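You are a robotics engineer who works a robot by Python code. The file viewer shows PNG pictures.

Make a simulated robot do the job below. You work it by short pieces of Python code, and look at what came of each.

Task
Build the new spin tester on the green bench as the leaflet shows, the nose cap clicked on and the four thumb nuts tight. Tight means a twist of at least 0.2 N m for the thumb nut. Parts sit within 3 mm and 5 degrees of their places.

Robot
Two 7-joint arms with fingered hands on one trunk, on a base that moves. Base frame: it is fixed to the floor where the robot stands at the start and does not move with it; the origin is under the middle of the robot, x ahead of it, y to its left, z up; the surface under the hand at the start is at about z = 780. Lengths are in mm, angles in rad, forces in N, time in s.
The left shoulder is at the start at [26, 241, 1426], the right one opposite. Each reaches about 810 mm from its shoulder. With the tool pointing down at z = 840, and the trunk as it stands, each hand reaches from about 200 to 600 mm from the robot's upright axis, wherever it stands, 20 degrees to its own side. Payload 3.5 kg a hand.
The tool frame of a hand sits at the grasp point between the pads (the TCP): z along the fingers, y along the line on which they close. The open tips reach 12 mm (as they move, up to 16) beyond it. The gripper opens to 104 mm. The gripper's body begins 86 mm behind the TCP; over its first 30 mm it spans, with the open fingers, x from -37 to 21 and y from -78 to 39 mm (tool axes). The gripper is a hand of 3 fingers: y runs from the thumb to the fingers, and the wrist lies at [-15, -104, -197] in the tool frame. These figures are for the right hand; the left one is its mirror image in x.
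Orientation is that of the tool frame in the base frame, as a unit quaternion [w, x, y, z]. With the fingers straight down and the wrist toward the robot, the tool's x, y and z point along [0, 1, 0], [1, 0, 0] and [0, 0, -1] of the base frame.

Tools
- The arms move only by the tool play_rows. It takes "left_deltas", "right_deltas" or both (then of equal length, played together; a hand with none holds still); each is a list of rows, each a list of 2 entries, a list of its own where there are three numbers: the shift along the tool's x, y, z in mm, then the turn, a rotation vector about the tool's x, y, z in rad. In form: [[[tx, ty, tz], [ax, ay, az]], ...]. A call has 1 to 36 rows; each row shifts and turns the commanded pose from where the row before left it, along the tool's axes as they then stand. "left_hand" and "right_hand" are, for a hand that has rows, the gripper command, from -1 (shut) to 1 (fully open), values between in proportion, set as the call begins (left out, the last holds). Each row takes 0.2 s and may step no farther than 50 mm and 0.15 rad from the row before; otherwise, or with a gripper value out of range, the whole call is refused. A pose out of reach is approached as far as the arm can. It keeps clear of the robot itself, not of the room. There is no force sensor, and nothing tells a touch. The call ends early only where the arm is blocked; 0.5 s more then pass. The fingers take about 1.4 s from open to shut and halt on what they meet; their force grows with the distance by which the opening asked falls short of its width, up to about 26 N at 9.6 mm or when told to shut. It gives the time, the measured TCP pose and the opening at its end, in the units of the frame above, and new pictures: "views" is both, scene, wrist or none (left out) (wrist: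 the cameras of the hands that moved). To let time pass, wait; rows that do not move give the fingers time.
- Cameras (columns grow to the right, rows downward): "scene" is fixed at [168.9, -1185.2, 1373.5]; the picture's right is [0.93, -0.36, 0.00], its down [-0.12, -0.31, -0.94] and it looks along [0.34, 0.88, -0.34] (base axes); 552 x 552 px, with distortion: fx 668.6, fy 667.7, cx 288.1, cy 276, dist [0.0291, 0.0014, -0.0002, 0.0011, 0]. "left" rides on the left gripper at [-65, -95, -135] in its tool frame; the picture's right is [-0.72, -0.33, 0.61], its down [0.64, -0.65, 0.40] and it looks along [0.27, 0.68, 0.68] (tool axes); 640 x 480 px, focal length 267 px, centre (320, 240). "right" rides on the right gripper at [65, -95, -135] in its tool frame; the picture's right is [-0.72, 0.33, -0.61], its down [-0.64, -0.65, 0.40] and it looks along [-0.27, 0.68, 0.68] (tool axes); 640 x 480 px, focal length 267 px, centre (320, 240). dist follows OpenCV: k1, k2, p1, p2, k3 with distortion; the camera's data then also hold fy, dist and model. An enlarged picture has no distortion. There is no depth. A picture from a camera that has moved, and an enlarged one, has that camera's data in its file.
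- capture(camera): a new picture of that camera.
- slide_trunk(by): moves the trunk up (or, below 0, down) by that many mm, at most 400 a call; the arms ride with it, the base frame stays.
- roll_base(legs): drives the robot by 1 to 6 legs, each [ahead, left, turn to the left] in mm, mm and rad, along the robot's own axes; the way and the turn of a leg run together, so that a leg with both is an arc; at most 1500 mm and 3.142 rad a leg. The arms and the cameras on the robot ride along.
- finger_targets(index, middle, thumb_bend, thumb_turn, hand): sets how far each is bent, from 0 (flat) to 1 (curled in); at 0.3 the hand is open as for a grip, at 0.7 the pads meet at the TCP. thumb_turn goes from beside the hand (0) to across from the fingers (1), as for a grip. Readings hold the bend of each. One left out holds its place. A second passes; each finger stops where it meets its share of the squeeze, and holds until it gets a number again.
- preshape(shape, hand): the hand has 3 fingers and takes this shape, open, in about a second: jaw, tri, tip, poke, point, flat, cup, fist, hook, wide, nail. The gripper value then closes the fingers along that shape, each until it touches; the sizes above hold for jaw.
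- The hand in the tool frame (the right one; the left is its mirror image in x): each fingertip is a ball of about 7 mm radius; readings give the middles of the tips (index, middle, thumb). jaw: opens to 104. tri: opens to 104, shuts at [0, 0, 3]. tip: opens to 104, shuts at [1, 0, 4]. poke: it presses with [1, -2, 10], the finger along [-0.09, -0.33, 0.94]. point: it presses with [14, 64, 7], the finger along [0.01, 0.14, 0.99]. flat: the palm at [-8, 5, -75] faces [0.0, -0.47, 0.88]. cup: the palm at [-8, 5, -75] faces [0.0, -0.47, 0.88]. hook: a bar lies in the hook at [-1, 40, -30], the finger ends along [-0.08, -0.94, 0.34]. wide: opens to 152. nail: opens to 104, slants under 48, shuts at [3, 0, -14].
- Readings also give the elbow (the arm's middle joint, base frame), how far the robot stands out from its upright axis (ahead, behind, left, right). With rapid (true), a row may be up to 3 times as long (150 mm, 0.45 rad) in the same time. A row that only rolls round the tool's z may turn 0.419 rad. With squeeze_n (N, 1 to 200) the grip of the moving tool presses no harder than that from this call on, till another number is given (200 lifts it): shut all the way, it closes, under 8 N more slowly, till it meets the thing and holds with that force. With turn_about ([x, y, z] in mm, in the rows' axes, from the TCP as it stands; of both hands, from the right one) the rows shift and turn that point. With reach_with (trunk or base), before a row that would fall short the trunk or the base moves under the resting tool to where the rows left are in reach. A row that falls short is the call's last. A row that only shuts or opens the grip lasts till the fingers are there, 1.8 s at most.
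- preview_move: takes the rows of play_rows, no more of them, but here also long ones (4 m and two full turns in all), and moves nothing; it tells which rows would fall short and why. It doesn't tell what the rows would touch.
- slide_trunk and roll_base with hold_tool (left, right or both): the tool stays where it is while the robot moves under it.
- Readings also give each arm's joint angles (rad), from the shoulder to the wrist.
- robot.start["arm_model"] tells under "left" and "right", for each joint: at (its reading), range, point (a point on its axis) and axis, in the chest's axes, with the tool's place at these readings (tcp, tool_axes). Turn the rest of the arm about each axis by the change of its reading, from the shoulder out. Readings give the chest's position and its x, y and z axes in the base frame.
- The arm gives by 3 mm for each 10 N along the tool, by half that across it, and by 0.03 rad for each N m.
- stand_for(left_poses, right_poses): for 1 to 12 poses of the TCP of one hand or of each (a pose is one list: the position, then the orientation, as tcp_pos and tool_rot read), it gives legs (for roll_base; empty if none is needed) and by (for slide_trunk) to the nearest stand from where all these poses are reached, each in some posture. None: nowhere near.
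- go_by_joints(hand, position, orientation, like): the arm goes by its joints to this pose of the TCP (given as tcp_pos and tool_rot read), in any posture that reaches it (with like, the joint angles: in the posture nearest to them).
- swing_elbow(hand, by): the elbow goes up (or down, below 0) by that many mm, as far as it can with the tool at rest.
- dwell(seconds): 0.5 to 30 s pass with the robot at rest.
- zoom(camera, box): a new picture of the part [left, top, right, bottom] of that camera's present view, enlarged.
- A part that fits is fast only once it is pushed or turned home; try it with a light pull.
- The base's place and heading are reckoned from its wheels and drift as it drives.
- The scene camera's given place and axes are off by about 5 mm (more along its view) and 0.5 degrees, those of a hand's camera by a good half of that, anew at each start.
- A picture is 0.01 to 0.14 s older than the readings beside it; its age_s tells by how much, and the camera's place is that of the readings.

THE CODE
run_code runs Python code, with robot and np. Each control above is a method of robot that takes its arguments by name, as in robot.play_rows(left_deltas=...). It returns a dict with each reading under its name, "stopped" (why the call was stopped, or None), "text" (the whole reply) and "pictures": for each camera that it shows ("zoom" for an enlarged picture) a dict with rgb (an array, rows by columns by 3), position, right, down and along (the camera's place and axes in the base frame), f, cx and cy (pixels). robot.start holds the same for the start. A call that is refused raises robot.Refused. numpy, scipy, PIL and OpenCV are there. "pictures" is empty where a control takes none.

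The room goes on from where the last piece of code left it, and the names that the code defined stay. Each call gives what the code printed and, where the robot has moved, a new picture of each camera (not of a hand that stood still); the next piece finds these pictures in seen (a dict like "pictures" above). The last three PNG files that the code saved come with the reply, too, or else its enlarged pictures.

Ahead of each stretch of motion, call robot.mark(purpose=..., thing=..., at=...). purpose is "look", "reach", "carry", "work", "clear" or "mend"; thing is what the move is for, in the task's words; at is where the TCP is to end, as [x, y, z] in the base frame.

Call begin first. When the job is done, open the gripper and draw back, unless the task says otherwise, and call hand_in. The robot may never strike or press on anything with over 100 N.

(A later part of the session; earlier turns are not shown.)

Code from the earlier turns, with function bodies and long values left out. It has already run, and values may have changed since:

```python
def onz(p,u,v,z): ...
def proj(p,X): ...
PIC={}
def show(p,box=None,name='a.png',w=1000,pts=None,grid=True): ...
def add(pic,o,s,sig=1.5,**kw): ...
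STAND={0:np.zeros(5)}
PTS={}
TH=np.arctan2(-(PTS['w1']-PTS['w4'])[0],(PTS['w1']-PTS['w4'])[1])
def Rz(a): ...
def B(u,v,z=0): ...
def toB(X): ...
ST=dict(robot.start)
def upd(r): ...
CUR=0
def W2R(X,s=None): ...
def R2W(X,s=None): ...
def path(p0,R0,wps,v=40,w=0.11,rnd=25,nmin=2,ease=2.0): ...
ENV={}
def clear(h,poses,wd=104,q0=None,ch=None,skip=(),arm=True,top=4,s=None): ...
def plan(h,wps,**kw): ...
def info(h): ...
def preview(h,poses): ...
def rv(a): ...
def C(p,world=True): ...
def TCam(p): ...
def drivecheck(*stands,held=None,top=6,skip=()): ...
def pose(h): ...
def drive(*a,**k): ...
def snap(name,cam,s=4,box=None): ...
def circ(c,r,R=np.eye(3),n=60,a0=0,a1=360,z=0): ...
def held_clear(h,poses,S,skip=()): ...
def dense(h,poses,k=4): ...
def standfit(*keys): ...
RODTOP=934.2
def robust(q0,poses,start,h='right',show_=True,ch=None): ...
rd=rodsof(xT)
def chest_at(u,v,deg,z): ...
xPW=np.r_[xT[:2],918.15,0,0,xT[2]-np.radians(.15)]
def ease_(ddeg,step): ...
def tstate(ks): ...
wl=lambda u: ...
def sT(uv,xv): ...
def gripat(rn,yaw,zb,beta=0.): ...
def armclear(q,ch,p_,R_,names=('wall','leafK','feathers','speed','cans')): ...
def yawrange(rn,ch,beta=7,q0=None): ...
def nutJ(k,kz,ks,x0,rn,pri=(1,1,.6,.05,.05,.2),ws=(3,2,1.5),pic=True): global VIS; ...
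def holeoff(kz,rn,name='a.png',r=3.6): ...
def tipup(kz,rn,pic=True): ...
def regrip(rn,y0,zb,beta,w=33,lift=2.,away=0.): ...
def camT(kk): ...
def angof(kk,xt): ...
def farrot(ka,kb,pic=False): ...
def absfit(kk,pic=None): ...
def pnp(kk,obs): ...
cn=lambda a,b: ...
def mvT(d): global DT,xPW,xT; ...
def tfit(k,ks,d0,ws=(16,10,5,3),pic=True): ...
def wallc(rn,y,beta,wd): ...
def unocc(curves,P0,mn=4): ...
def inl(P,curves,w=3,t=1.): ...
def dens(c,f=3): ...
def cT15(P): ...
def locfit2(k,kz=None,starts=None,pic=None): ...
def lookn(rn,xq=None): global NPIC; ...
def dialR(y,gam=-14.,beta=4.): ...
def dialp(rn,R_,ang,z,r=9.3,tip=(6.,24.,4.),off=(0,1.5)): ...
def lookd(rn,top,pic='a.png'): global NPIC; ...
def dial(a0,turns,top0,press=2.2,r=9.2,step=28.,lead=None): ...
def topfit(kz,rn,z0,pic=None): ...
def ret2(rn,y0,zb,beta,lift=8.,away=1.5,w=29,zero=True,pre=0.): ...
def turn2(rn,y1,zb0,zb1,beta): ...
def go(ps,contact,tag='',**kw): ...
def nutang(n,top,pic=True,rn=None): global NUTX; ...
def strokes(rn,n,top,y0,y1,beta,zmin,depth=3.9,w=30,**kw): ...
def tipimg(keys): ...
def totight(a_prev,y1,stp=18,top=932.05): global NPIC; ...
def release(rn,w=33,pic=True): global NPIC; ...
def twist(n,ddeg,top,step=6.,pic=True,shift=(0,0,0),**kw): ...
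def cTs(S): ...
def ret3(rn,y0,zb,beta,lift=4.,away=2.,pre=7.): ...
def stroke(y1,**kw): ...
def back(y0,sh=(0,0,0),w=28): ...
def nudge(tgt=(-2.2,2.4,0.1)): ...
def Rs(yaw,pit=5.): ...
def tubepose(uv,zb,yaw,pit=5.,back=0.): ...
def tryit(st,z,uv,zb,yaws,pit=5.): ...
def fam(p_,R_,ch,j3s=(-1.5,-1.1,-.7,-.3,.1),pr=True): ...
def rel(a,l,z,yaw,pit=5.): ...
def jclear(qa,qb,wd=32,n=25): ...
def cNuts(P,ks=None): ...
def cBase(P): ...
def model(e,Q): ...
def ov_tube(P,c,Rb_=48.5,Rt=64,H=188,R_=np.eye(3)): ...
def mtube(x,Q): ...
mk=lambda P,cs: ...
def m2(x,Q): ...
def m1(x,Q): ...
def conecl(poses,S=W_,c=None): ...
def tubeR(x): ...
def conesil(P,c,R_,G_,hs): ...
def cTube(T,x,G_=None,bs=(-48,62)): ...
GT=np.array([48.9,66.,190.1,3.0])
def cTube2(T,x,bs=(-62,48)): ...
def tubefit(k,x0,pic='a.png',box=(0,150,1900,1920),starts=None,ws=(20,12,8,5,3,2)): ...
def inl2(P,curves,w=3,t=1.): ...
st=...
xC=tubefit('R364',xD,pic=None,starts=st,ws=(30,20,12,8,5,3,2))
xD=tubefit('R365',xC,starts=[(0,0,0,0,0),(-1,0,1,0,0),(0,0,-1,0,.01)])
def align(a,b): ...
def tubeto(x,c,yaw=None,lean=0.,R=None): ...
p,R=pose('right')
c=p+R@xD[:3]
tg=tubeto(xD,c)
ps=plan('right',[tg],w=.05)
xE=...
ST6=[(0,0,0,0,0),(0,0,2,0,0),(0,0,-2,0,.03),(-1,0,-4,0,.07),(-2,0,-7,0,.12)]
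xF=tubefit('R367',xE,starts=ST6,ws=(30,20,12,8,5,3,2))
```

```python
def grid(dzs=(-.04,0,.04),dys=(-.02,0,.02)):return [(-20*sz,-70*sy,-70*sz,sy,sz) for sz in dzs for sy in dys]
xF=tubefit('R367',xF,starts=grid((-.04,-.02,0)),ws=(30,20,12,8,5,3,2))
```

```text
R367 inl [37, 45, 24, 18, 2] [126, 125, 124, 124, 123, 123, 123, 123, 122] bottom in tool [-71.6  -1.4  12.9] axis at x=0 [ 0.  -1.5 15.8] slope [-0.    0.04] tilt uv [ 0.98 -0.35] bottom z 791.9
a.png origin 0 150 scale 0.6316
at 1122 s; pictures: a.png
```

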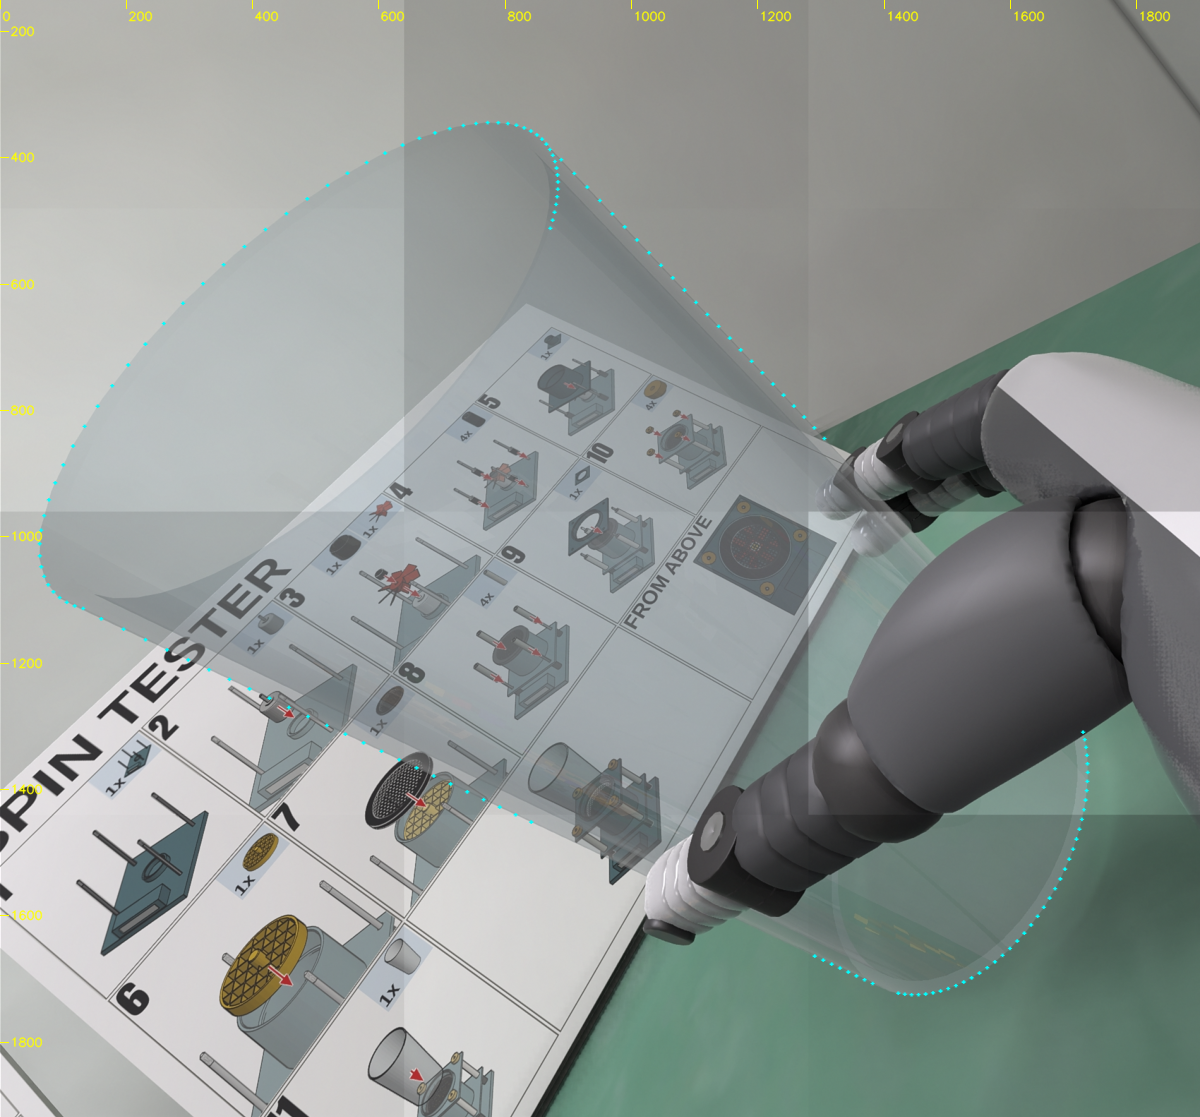

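```python
CC=toB(np.r_[xPW[:2],0])[:2];print('collar',CC)
def tubeS(x,n=10):
    R_=tubeR(x);S=[]
    for h in np.linspace(4,186,7):
        r=GT[0]+(GT[1]-GT[0])*h/GT[2];S.append(np.c_[circ(x[:3]+R_[:,2]*h,r-4,R_,24),np.full(24,4.)])
    return np.vstack(S)
x,y,hd=ST['robot x, y, heading'];hdB=np.degrees(hd+STAND[CUR][2]-TH);p,R=pose('right');c=p+R@xF[:3];print(hdB,Rz(-hd)@(c-[x,y,0]))
cc=np.r_[np.array([x,y])+Rz(hd)[:2,:2]@[540,-205],990.]
carry=tubeto(xF,cc,hdB+27,8.)
psL=plan('right',[(tubeto(xF,c+[0,0,40],None,2.)+(15,)),carry+(30,)],w=.05,ease=3);print(len(psL));Q=robust(ST['right_joint angles'],psL,pose('right'));qL=Q[-1]
relp=Rz(-hd)@(carry[0]-[x,y,0]);relR=Rz(-hd)@carry[1]
for st in ((130,860,0),(130,800,5),(120,750,10),(110,690,15)):
  for ry in (20,28):
    ch=chest_at(*st,1306);X=W2R(B(*st[:2]));h2=TH+np.radians(st[2])-STAND[CUR][2];s0=(np.r_[X[:2],0]+Rz(h2)@relp,Rz(h2)@relR)
    hov=tubeto(xF,W2R(B(*CC,955)),st[2]+ry);fin=tubeto(xF,W2R(B(*CC,912.8)),st[2]+ry)
    ps=path(*s0,[hov,fin]);print(st,ry,toB(R2W(s0[0])).round());Q=robust(qL,ps,s0,ch=ch);clear('right',ps,wd=105,q0=qL,ch=ch,skip=('tube',),top=3)
```

```text
collar [837.99 680.1 ]
-4.153272267089996 [ 530.94 -215.05  791.91]
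11
end [ 0.37  0.73 -1.04  1.85  1.97  1.18  0.37] err 0.2 margin [1.5  0.86 1.36 0.66 0.89 0.83 2.14] | j1 of variants [0.37, 0.39, 0.35, 0.24] errs [0, 0, 0, 0] max j2 0.73
(130, 860, 0) 20 [ 648.  642. 1058.]
end [ 0.79  0.18 -1.08  0.79  1.99  0.93  0.55] err 0.2 margin [1.52 0.58 1.49 0.66 0.75 0.83 2.45] | j1 of variants [0.79, 0.78, 0.8, 0.75] errs [0, 0, 0, 0] max j2 0.73
right clear: [('nFR', 24, 'palm', 7), ('rodFR', 28, 'finger', 7), ('top', 37, 'palm', 7)] ('ikerr 0.1', 'q', [0.79, 0.18, -1.08, 0.79, 1.99, 0.93, 0.55], 'elbow', [381.0, 590.0, 1087.0])
(130, 860, 0) 28 [ 648.  642. 1058.]
end [ 0.79  0.27 -1.11  0.84  1.92  0.8   0.65] err 0.2 margin [1.52 0.67 1.46 0.66 0.77 0.83 2.35] | j1 of variants [0.79, 0.77, 0.8, 0.75] errs [0, 0, 0, 0] max j2 0.73
right clear: [('nFR', 21, 'palm', 7), ('rodFR', 24, 'palm', 7), ('top', 35, 'palm', 7)] ('ikerr 0.1', 'q', [0.79, 0.27, -1.11, 0.84, 1.92, 0.8, 0.65], 'elbow', [378.0, 564.0, 1089.0])
(130, 800, 5) 20 [ 665.  628. 1058.]
end [ 0.74  0.23 -1.07  0.9   2.01  0.96  0.5 ] err 0.2 margin [1.52 0.63 1.5  0.66 0.74 0.83 2.5 ] | j1 of variants [0.74, 0.74, 0.75, 0.7] errs [0, 0, 0, 0] max j2 0.73
right clear: [('nFR', 22, 'palm', 7), ('rodFR', 25, 'palm', 7), ('top', 35, 'palm', 7)] ('ikerr 0.1', 'q', [0.74, 0.23, -1.07, 0.9, 2.01, 0.96, 0.5], 'elbow', [394.0, 538.0, 1080.0])
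(130, 800, 5) 28 [ 665.  628. 1058.]
end [ 0.75  0.31 -1.1   0.95  1.95  0.83  0.59] err 0.2 margin [1.52 0.72 1.47 0.66 0.76 0.83 2.41] | j1 of variants [0.75, 0.73, 0.76, 0.7] errs [0, 0, 0, 0] max j2 0.73
right clear: [('nFR', 21, 'palm', 7), ('feathers', 22, 'arm', 7), ('rodFR', 24, 'palm', 7)] ('ikerr 0.1', 'q', [0.75, 0.31, -1.1, 0.95, 1.95, 0.83, 0.59], 'elbow', [393.0, 513.0, 1084.0])
(120, 750, 10) 20 [ 668.  625. 1058.]
end [ 0.74  0.26 -1.06  0.92  2.01  0.95  0.51] err 0.2 margin [1.52 0.66 1.5  0.66 0.74 0.83 2.5 ] | j1 of variants [0.74, 0.73, 0.75, 0.7] errs [0, 0, 0, 0] max j2 0.73
right clear: [('nFR', 21, 'palm', 7), ('rodFR', 24, 'palm', 7), ('feathers', 28, 'arm', 7)] ('ikerr 0.1', 'q', [0.74, 0.26, -1.06, 0.92, 2.01, 0.95, 0.51], 'elbow', [406.0, 504.0, 1080.0])
(120, 750, 10) 28 [ 668.  625. 1058.]
end [ 0.74  0.34 -1.09  0.95  1.94  0.81  0.61] err 0.2 margin [1.52 0.74 1.47 0.66 0.76 0.83 2.39] | j1 of variants [0.74, 0.73, 0.76, 0.7] errs [0, 0, 0, 0] max j2 0.73
right clear: [('feathers', 8, 'arm', 7), ('nFR', 22, 'palm', 7), ('rodFR', 25, 'palm', 7)] ('ikerr 0.1', 'q', [0.74, 0.34, -1.09, 0.95, 1.94, 0.81, 0.61], 'elbow', [407.0, 479.0, 1085.0])
(110, 690, 15) 20 [ 667.  614. 1058.]
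end [ 0.76  0.25 -1.07  0.88  2.    0.93  0.53] err 0.2 margin [1.52 0.65 1.5  0.66 0.74 0.83 2.47] | j1 of variants [0.76, 0.75, 0.77, 0.72] errs [0, 0, 0, 0] max j2 0.73
right clear: [('feathers', 12, 'arm', 7), ('nFR', 21, 'palm', 7), ('rodFR', 24, 'palm', 7)] ('ikerr 0.1', 'q', [0.76, 0.25, -1.06, 0.88, 2.0, 0.93, 0.53], 'elbow', [419.0, 472.0, 1083.0])
(110, 690, 15) 28 [ 667.  614. 1058.]
end [ 0.76  0.33 -1.1   0.92  1.93  0.8   0.64] err 0.2 margin [1.52 0.73 1.47 0.66 0.76 0.83 2.37] | j1 of variants [0.76, 0.75, 0.78, 0.72] errs [0, 0, 0, 0] max j2 0.73
right clear: [('feathers', -5, 'palm', 7), ('nFR', 22, 'palm', 7), ('rodFR', 28, 'palm', 7)] ('ikerr 0.1', 'q', [0.76, 0.33, -1.1, 0.92, 1.93, 0.8, 0.64], 'elbow', [423.0, 448.0, 1087.0])
at 1122 s; pictures: none, as the robot has not moved
```

```python
cc[2]=1003.;carry=tubeto(xF,cc,hdB+24,8.)
psL=plan('right',[(tubeto(xF,c+[0,0,40],None,2.)+(15,)),carry+(30,)],w=.05,ease=3);Q=robust(ST['right_joint angles'],psL,pose('right'));preview('right',psL);held_clear('right',psL,tubeS(xF),skip=('tube',))
go(psL+[psL[-1]],False,'lift')
snap('R368','right');xG=tubefit('R368',xF,starts=grid((-.05,-.02,0,.03),(0,)),ws=(30,20,12,8,5,3,2))
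ENV.pop('tube');STQ=(125,830,3);drivecheck(STQ,held={'right':tubeS(xG)})
```

```text
end [ 0.37  0.7  -1.02  1.89  2.    1.24  0.29] err 0.2 margin [1.5  0.86 1.36 0.62 0.86 0.77 2.14] | j1 of variants [0.37, 0.39, 0.34, 0.23] errs [0, 0, 0, 0] max j2 0.70
every row is in reach
held clear [('table', (13, 0)), ('leafS', (120, 0)), ('pegb4', (357, 0)), ('pegw4', (364, 0))]
lift yaw -72 e(uvz) [ 0.5 -2.8 -0.8] w 100.5 [[5.7, 56.8, 3.2], [-11.8, 55.3, 3.6], [-1.4, -59.9, 1.2]] t 1124.3 
R368 inl [34, 44, 23, 24, 2] [127, 125, 124, 124] bottom in tool [-72.   -0.8  13.5] axis at x=0 [ 0.  -1.6 15.8] slope [-0.01  0.03] tilt uv [-8.17 -2.51] bottom z 1002.2
a.png origin 0 150 scale 0.6316
[('feathers', (62, 'rheld', [92.0, 622.0])), ('table', (89, 'torso', [125.0, 830.0])), ('nFR', (89, 'rheld', [125.0, 830.0])), ('rodFR', (93, 'rheld', [125.0, 830.0])), ('top', (99, 'rheld', [125.0, 830.0])), ('tcollar', (102, 'rheld', [125.0, 830.0]))]
at 1124 s; pictures: scene, right, a.png
```

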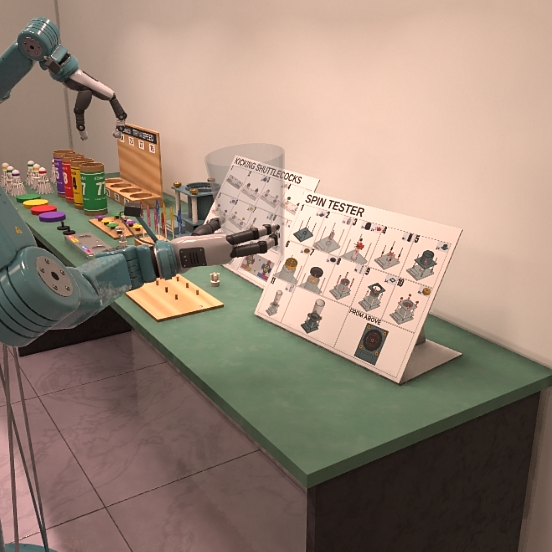

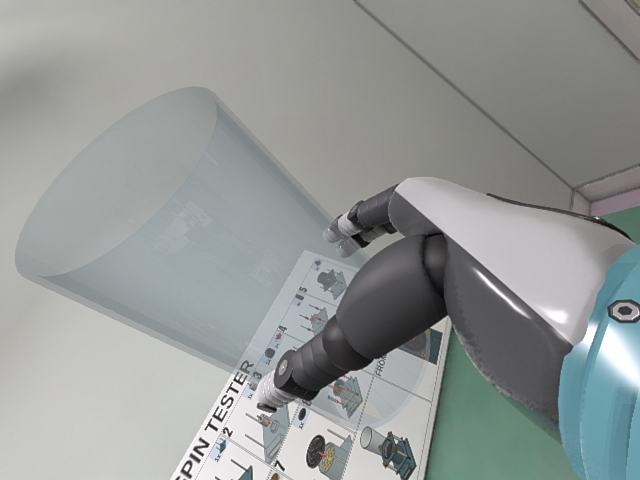

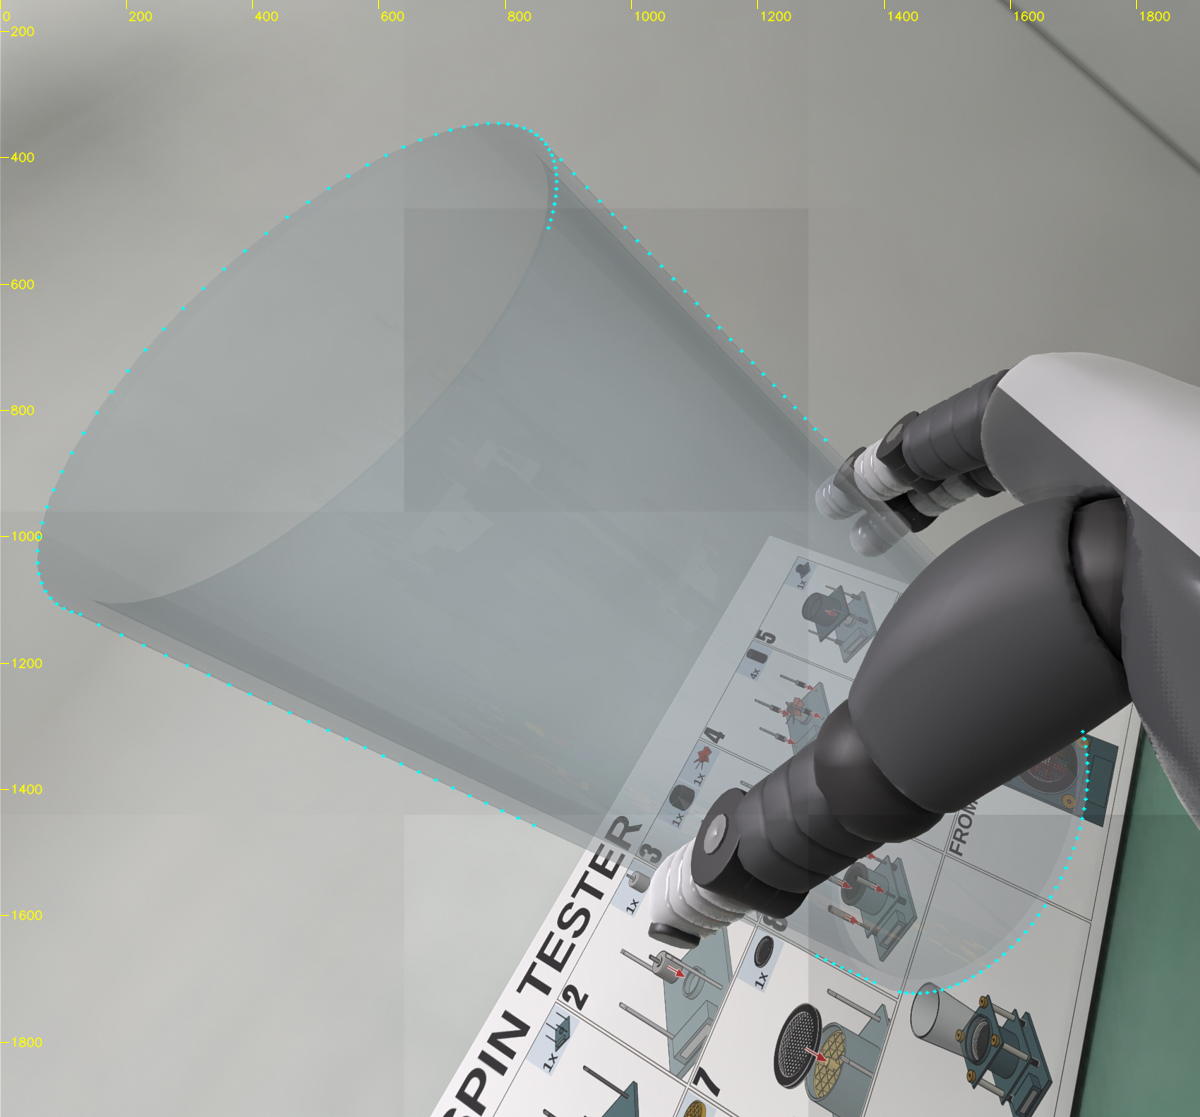

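```python
r=drive(STQ);print(r.get('stopped'));info('right')
snap('R369','right');xH=tubefit('R369',xG,starts=grid((-.04,0,.04),(-.02,0,.02)),ws=(30,20,12,8,5,3,2),pic=None)
P=C('R369');show(P,name='a.png',w=1280,pts=[proj(P,c) for c in cT15(P)])
snap('S369','scene',4,box=[110,85,248,223]);show(PIC['S369'],name='b.png',w=900)
```

```text
legs [[162.27, 828.58, 0.12]] at [-49.2, 840.4, 0.237] [134.85 830.97   0.  ] stand 10 chest [-27.1, 847.9, 1308.3] [556.0, 240.0, 581.0, 493.0]
None
right t 1129.1 tcp [ 504.84  747.97 1071.13] benchW [ 650.2  624.  1071.1] yaw/tilt [-64.71   0.17 100.42] w 102.5 q [0.384, 0.717, -1.038, 1.89, 2.007, 1.234, 0.305] elbowB [ 277.  405. 1081.] tips [[5.4, 58.1, 2.9], [-12.5, 54.8, 3.7], [0.1, -59.6, 1.6]]
R369 inl [35, 45, 22, 24, 5] [131, 131, 130, 128, 128, 128, 127, 127, 127] bottom in tool [-72.6  -0.8  10.7] axis at x=0 [ 0.  -1.7 16.4] slope [-0.01  0.08] tilt uv [-5.54 -2.24] bottom z 1001.6
a.png origin 0 0 scale 0.5
b.png origin 0 0 scale 1.6304
at 1129 s; pictures: scene, right, left, a.png, b.png
```

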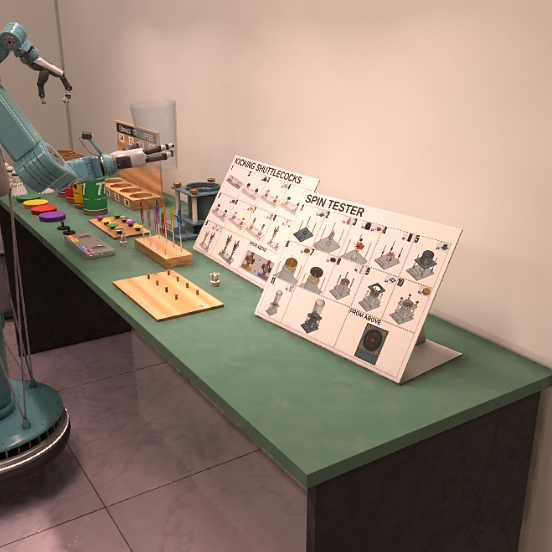

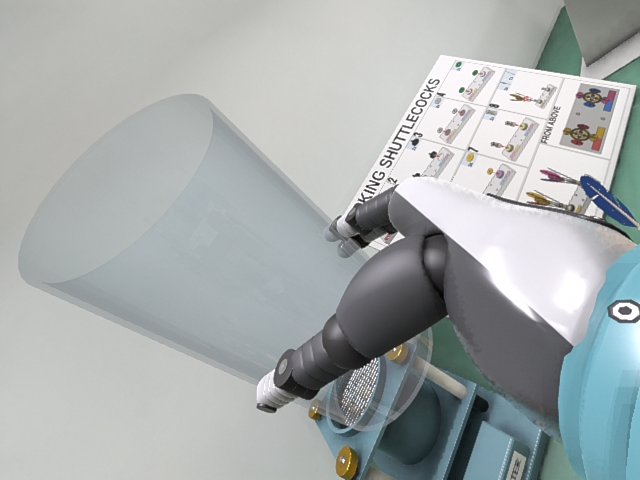

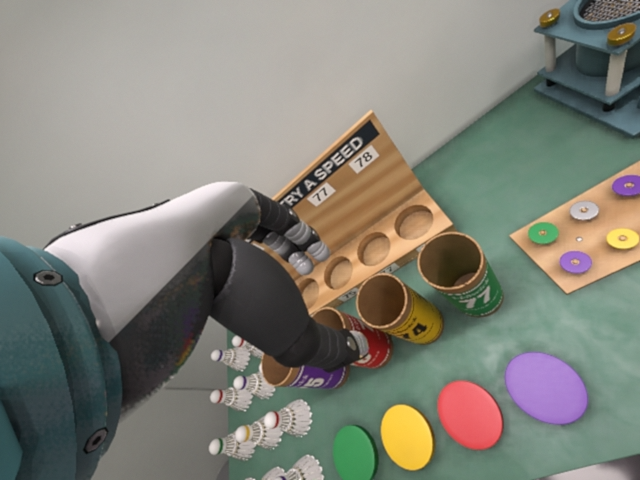

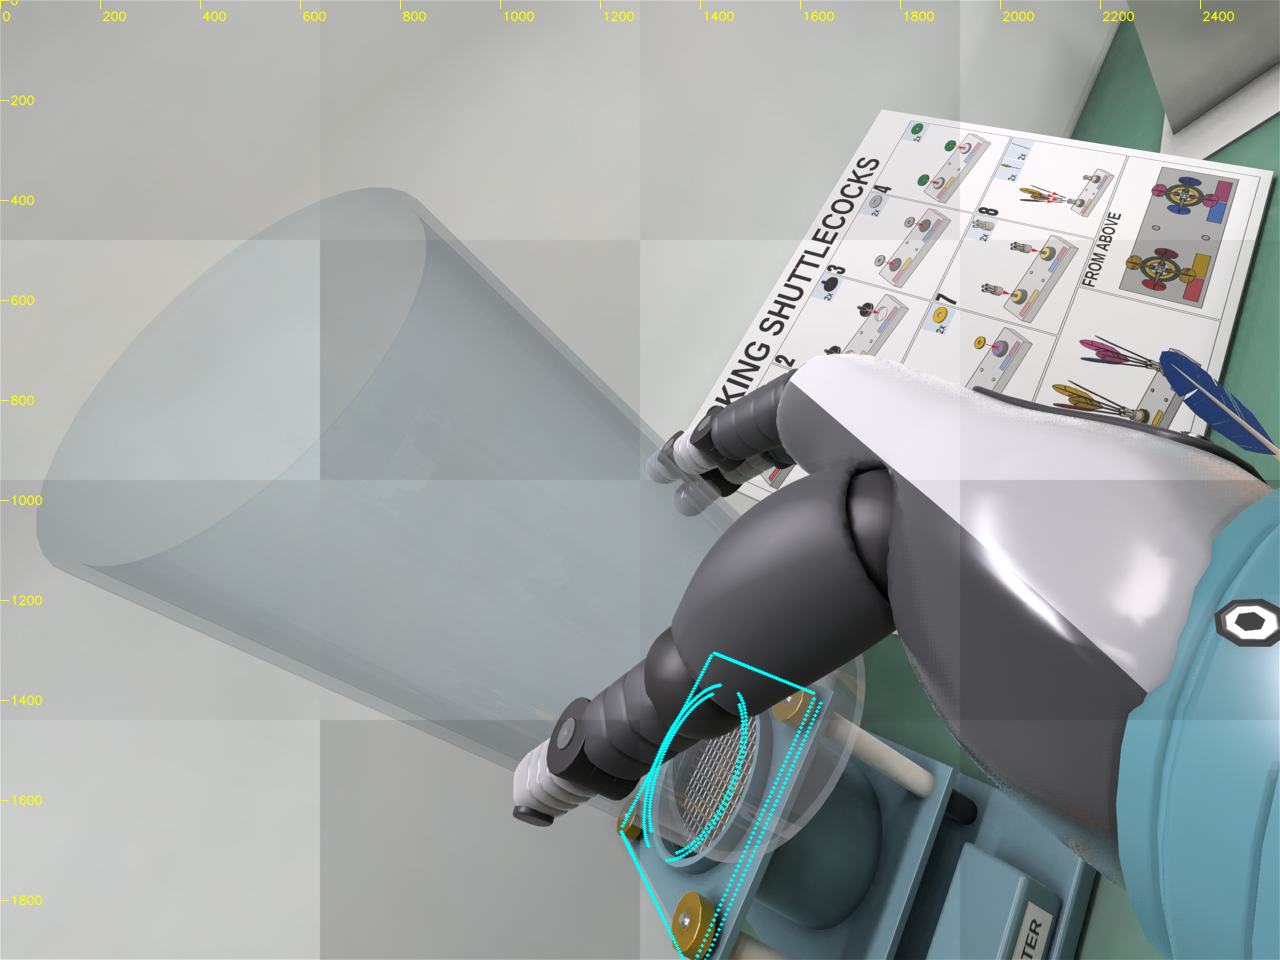

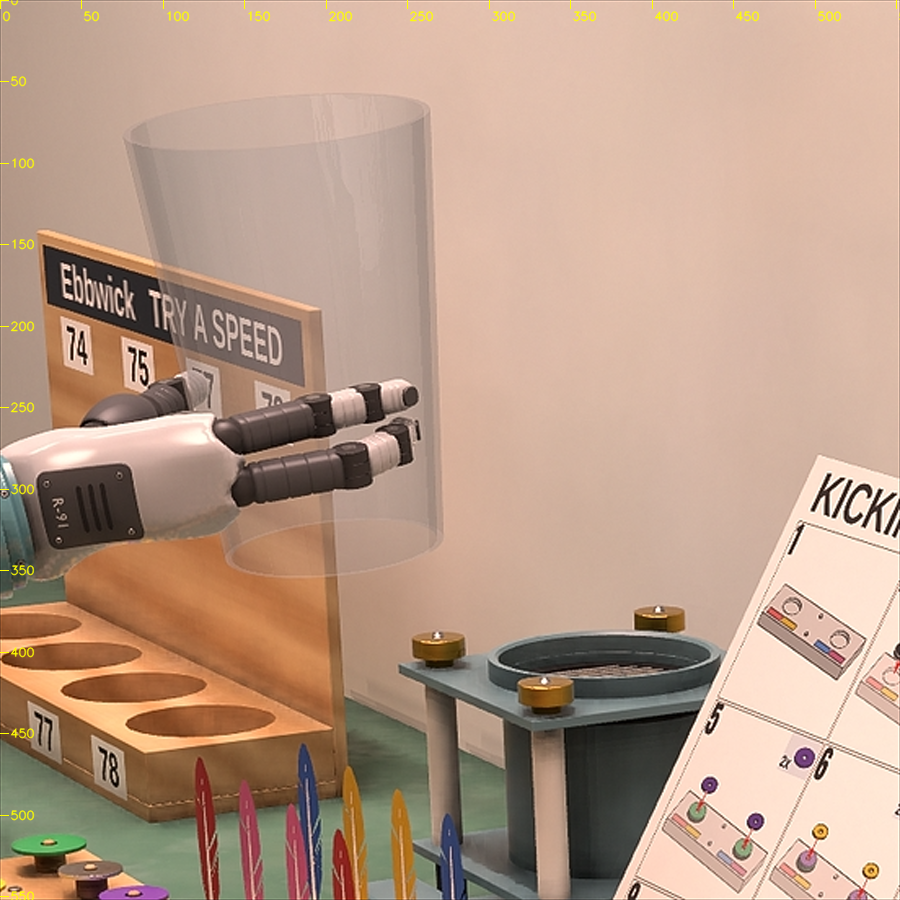

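```python
P=C('R369');show(P,name='a.png',w=1200,box=[1180,1320,1780,1920],pts=[proj(P,np.array([np.r_[rd[k_][:2],RODTOP] for k_ in rd]))])
print({k_:proj(P,np.r_[rd[k_][:2],RODTOP]).round() for k_ in rd});print({n:(proj(P,PTS[n]).round(),toB(PTS[n]).round()) for n in ('kTR','kBR')})
snap('L369','left');Pl=C('L369');show(Pl,name='b.png',w=1000,box=[2060,0,2560,560],pts=[proj(Pl,np.array([np.r_[rd[k_][:2],RODTOP] for k_ in rd]))]);print({k_:proj(Pl,np.r_[rd[k_][:2],RODTOP]).round() for k_ in rd})
```

```text
a.png origin 1180 1320 scale 2.0
{'FR': array([1540., 1396.]), 'FL': array([1339., 1819.]), 'BL': array([1236., 1619.]), 'BR': array([1391., 1325.])}
{'kTR': (array([1754.,  243.]), array([ 859.,   91., 1044.])), 'kBR': (array([2514.,  374.]), array([711.,  93., 785.]))}
b.png origin 2060 0 scale 1.7857
{'FR': array([2875., -212.]), 'FL': array([2423.,  120.]), 'BL': array([2153.,   56.]), 'BR': array([2489., -218.])}
at 1129 s; pictures: a.png, b.png
```

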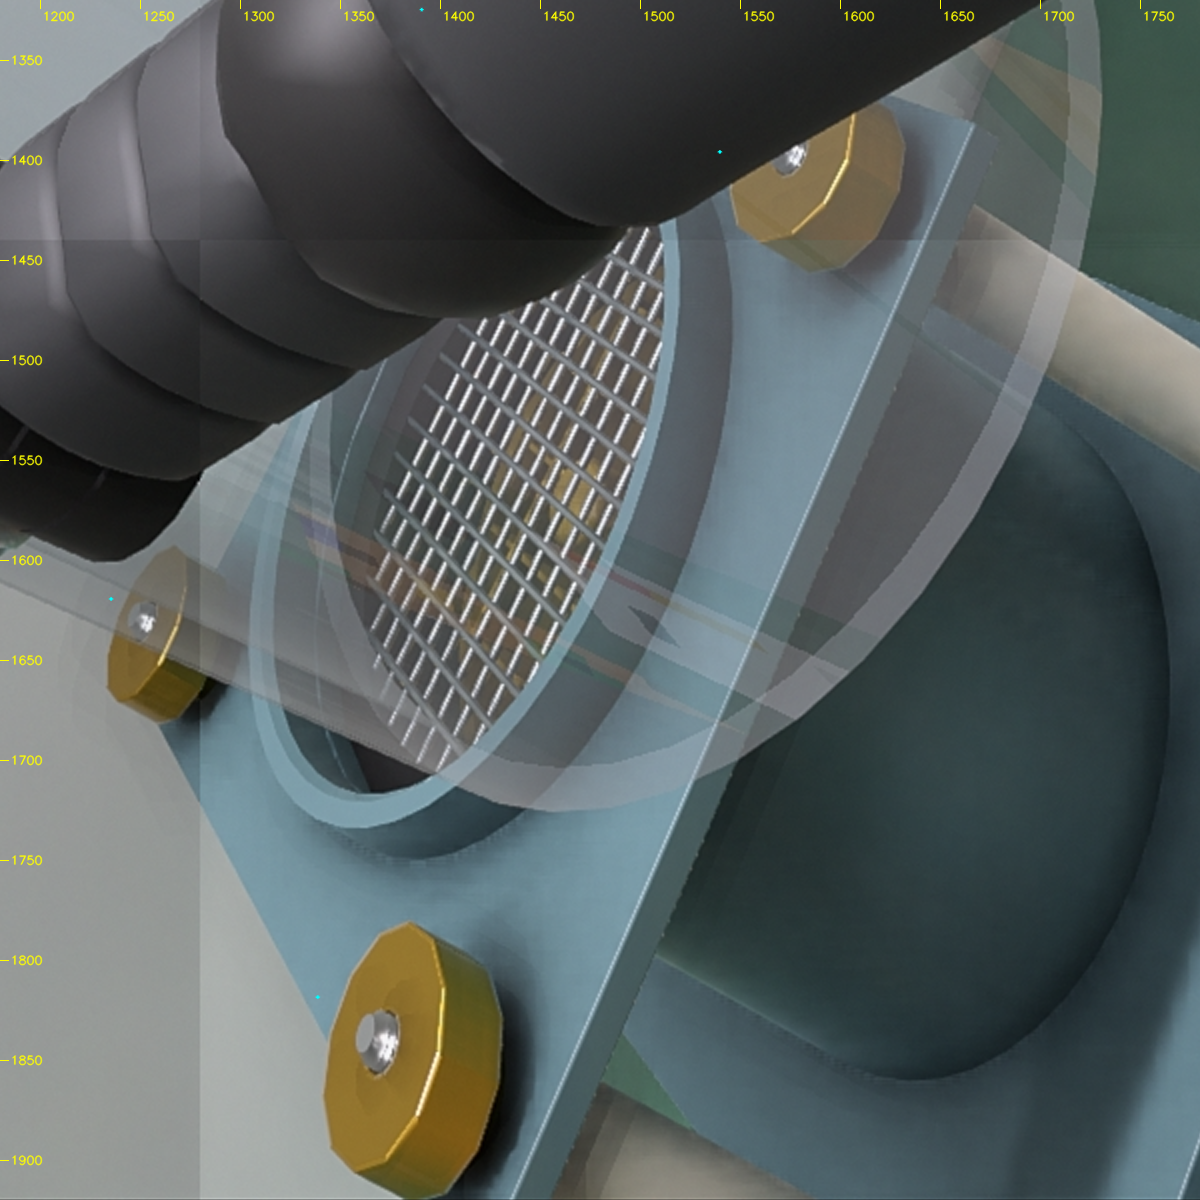

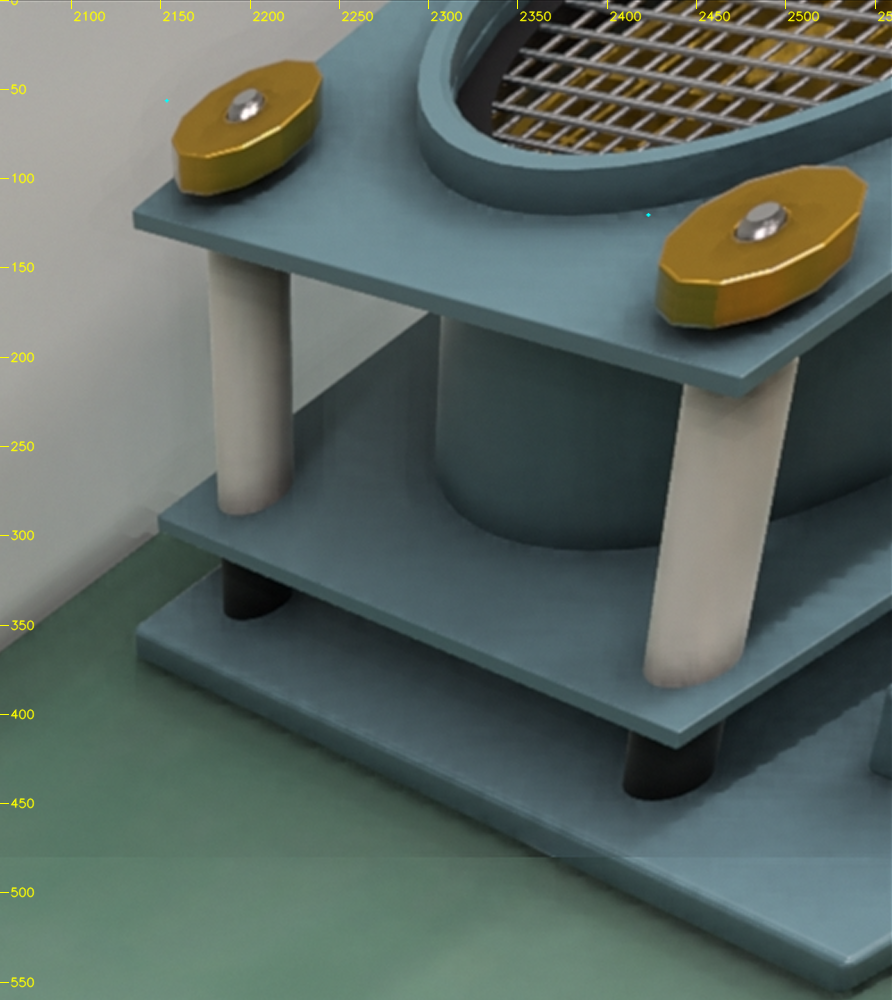

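```python
for k_ in rd:PTS['t'+k_]=np.r_[rd[k_][:2],RODTOP];PTS['n'+k_]=np.r_[rd[k_][:2],932.2]
add('R369',(1180,1320),2.,tFL=(366,1032),tBL=(138,617),nFR=(791,157))
add('R369',(0,0),.5,sig=4,kTR=(882,110),kBR=(1273,171))
standfit('R369')
Pl=C('L369');print({k_:proj(Pl,PTS['t'+k_]).round() for k_ in ('FL','BL')},'seen (2487.5,118.4) (2198,55.7)')
print([ (toB(onz(Pl,u,v,RODTOP))-toB(PTS['t'+k_])).round(1) for k_,u,v in (('FL',2487.5,118.4),('BL',2198,55.7))])
P=C('R369');show(P,name='a.png',w=1200,box=[1180,1320,1780,1920],pts=[proj(P,c) for c in cT15(P)]);info('right')
```

```text
stand 10 [ 3.6 -5.9] 1.6 nz [ 0.   0.  -0.1] res 1.4 robot at [137.  824.4   0. ]
{'FL': array([2475.,  121.]), 'BL': array([2187.,   57.])} seen (2487.5,118.4) (2198,55.7)
[array([-2.6, -1.5,  0. ]), array([-3.8, -1.3,  0. ])]
a.png origin 1180 1320 scale 2.0
right t 1129.1 tcp [ 504.84  747.97 1071.13] benchW [ 663.4  628.3 1071.1] yaw/tilt [-64.71   0.17 100.42] w 102.5 q [0.384, 0.717, -1.038, 1.89, 2.007, 1.234, 0.305] elbowB [ 288.  411. 1081.] tips [[5.4, 58.1, 2.9], [-12.5, 54.8, 3.7], [0.1, -59.6, 1.6]]
at 1129 s; pictures: a.png
```

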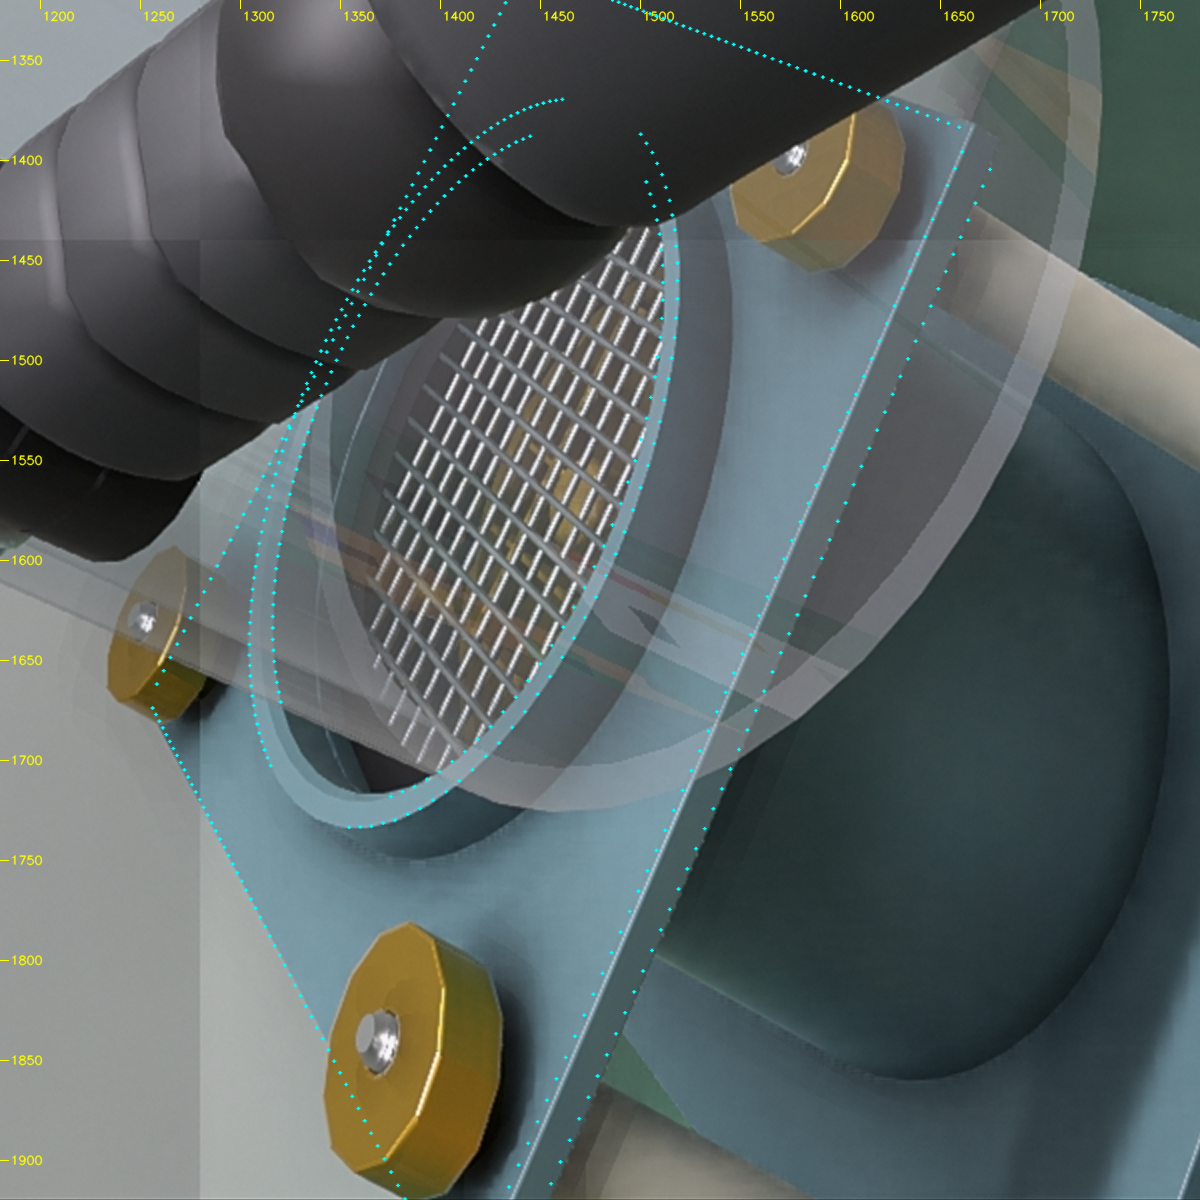

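```python
x,y,hd=ST['robot x, y, heading'];hdB=np.degrees(hd+STAND[CUR][2]-TH);print(hdB)
cR=W2R(np.r_[xPW[:2],0]);p,R=pose('right');c=p+R@xH[:3]
xh=xH.copy()
hov=tubeto(xh,cR+[0,0,944],hdB+21);w1=tubeto(xh,cR*.8+np.r_[c[:2],0]*.2+[0,0,978],hdB+21.5,1.5)
psH=plan('right',[w1+(28,),hov+(14,)],w=.05,ease=3,rnd=20);print(len(psH));Q=robust(ST['right_joint angles'],psH,pose('right'));preview('right',psH)
held_clear('right',dense('right',psH,2),tubeS(xh));clear('right',psH+[tubeto(xh,cR+[0,0,911],hdB+21)],wd=105)
robot.mark(purpose='carry',thing='clear tube',at=[float(v) for v in tubeto(xh,cR+[0,0,912.8],hdB+21)[0]])
go(psH+[psH[-1]],False,'hover')
snap('R370','right');xI=tubefit('R370',xH,starts=grid((-.04,0,.04),(-.02,0,.02)),ws=(30,20,12,8,5,3,2),pic=None)
P=C('R370');T=TCam('R370');show(P,name='a.png',w=1200,box=[1150,1200,1950,1920],pts=[proj(P,c) for c in cT15(P)]+[proj(T,cTube2(T,xI)[0])])
snap('S370','scene',6,box=[150,130,242,222]);show(PIC['S370'],name='b.png',w=1000)
```

```text
2.6144131612194403
12
end [ 0.74  0.28 -1.06  1.04  2.05  0.98  0.44] err 0.1 margin [1.54 0.68 1.51 0.62 0.75 0.77 2.56] | j1 of variants [0.74, 0.73, 0.75, 0.66] errs [0, 0, 0, 0] max j2 0.72
every row is in reach
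held clear [('tcollar', (16, 23)), ('nBL', (25, 23)), ('top', (26, 23)), ('nFL', (27, 22))]
right clear: [('nFR', 18, 'palm', 12), ('rodFR', 22, 'palm', 12), ('top', 31, 'palm', 12), ('tcollar', 36, 'finger', 12)] ('ikerr 0.1', 'q', [0.74, 0.21, -1.1, 0.85, 1.95, 0.96, 0.6], 'elbow', [391.0, 559.0, 1082.0])
hover yaw -68 e(uvz) [-0.6 -0.1 -1.2] w 101.6 [[6.4, 57.8, 2.4], [-12.5, 54.8, 3.7], [-0.9, -61.1, 1.1]] t 1132.0 
R370 inl [28, 44, 24, 24, 2] [122, 122, 122, 121, 120, 120, 119, 119, 49] bottom in tool [-73.5  -0.3   6.8] axis at x=0 [ 0.  -1.8 17.2] slope [-0.02  0.14] tilt uv [3.19 2.14] bottom z 941.8
a.png origin 1150 1200 scale 1.5
b.png origin 0 0 scale 1.8116
at 1132 s; pictures: scene, right, a.png, b.png
```

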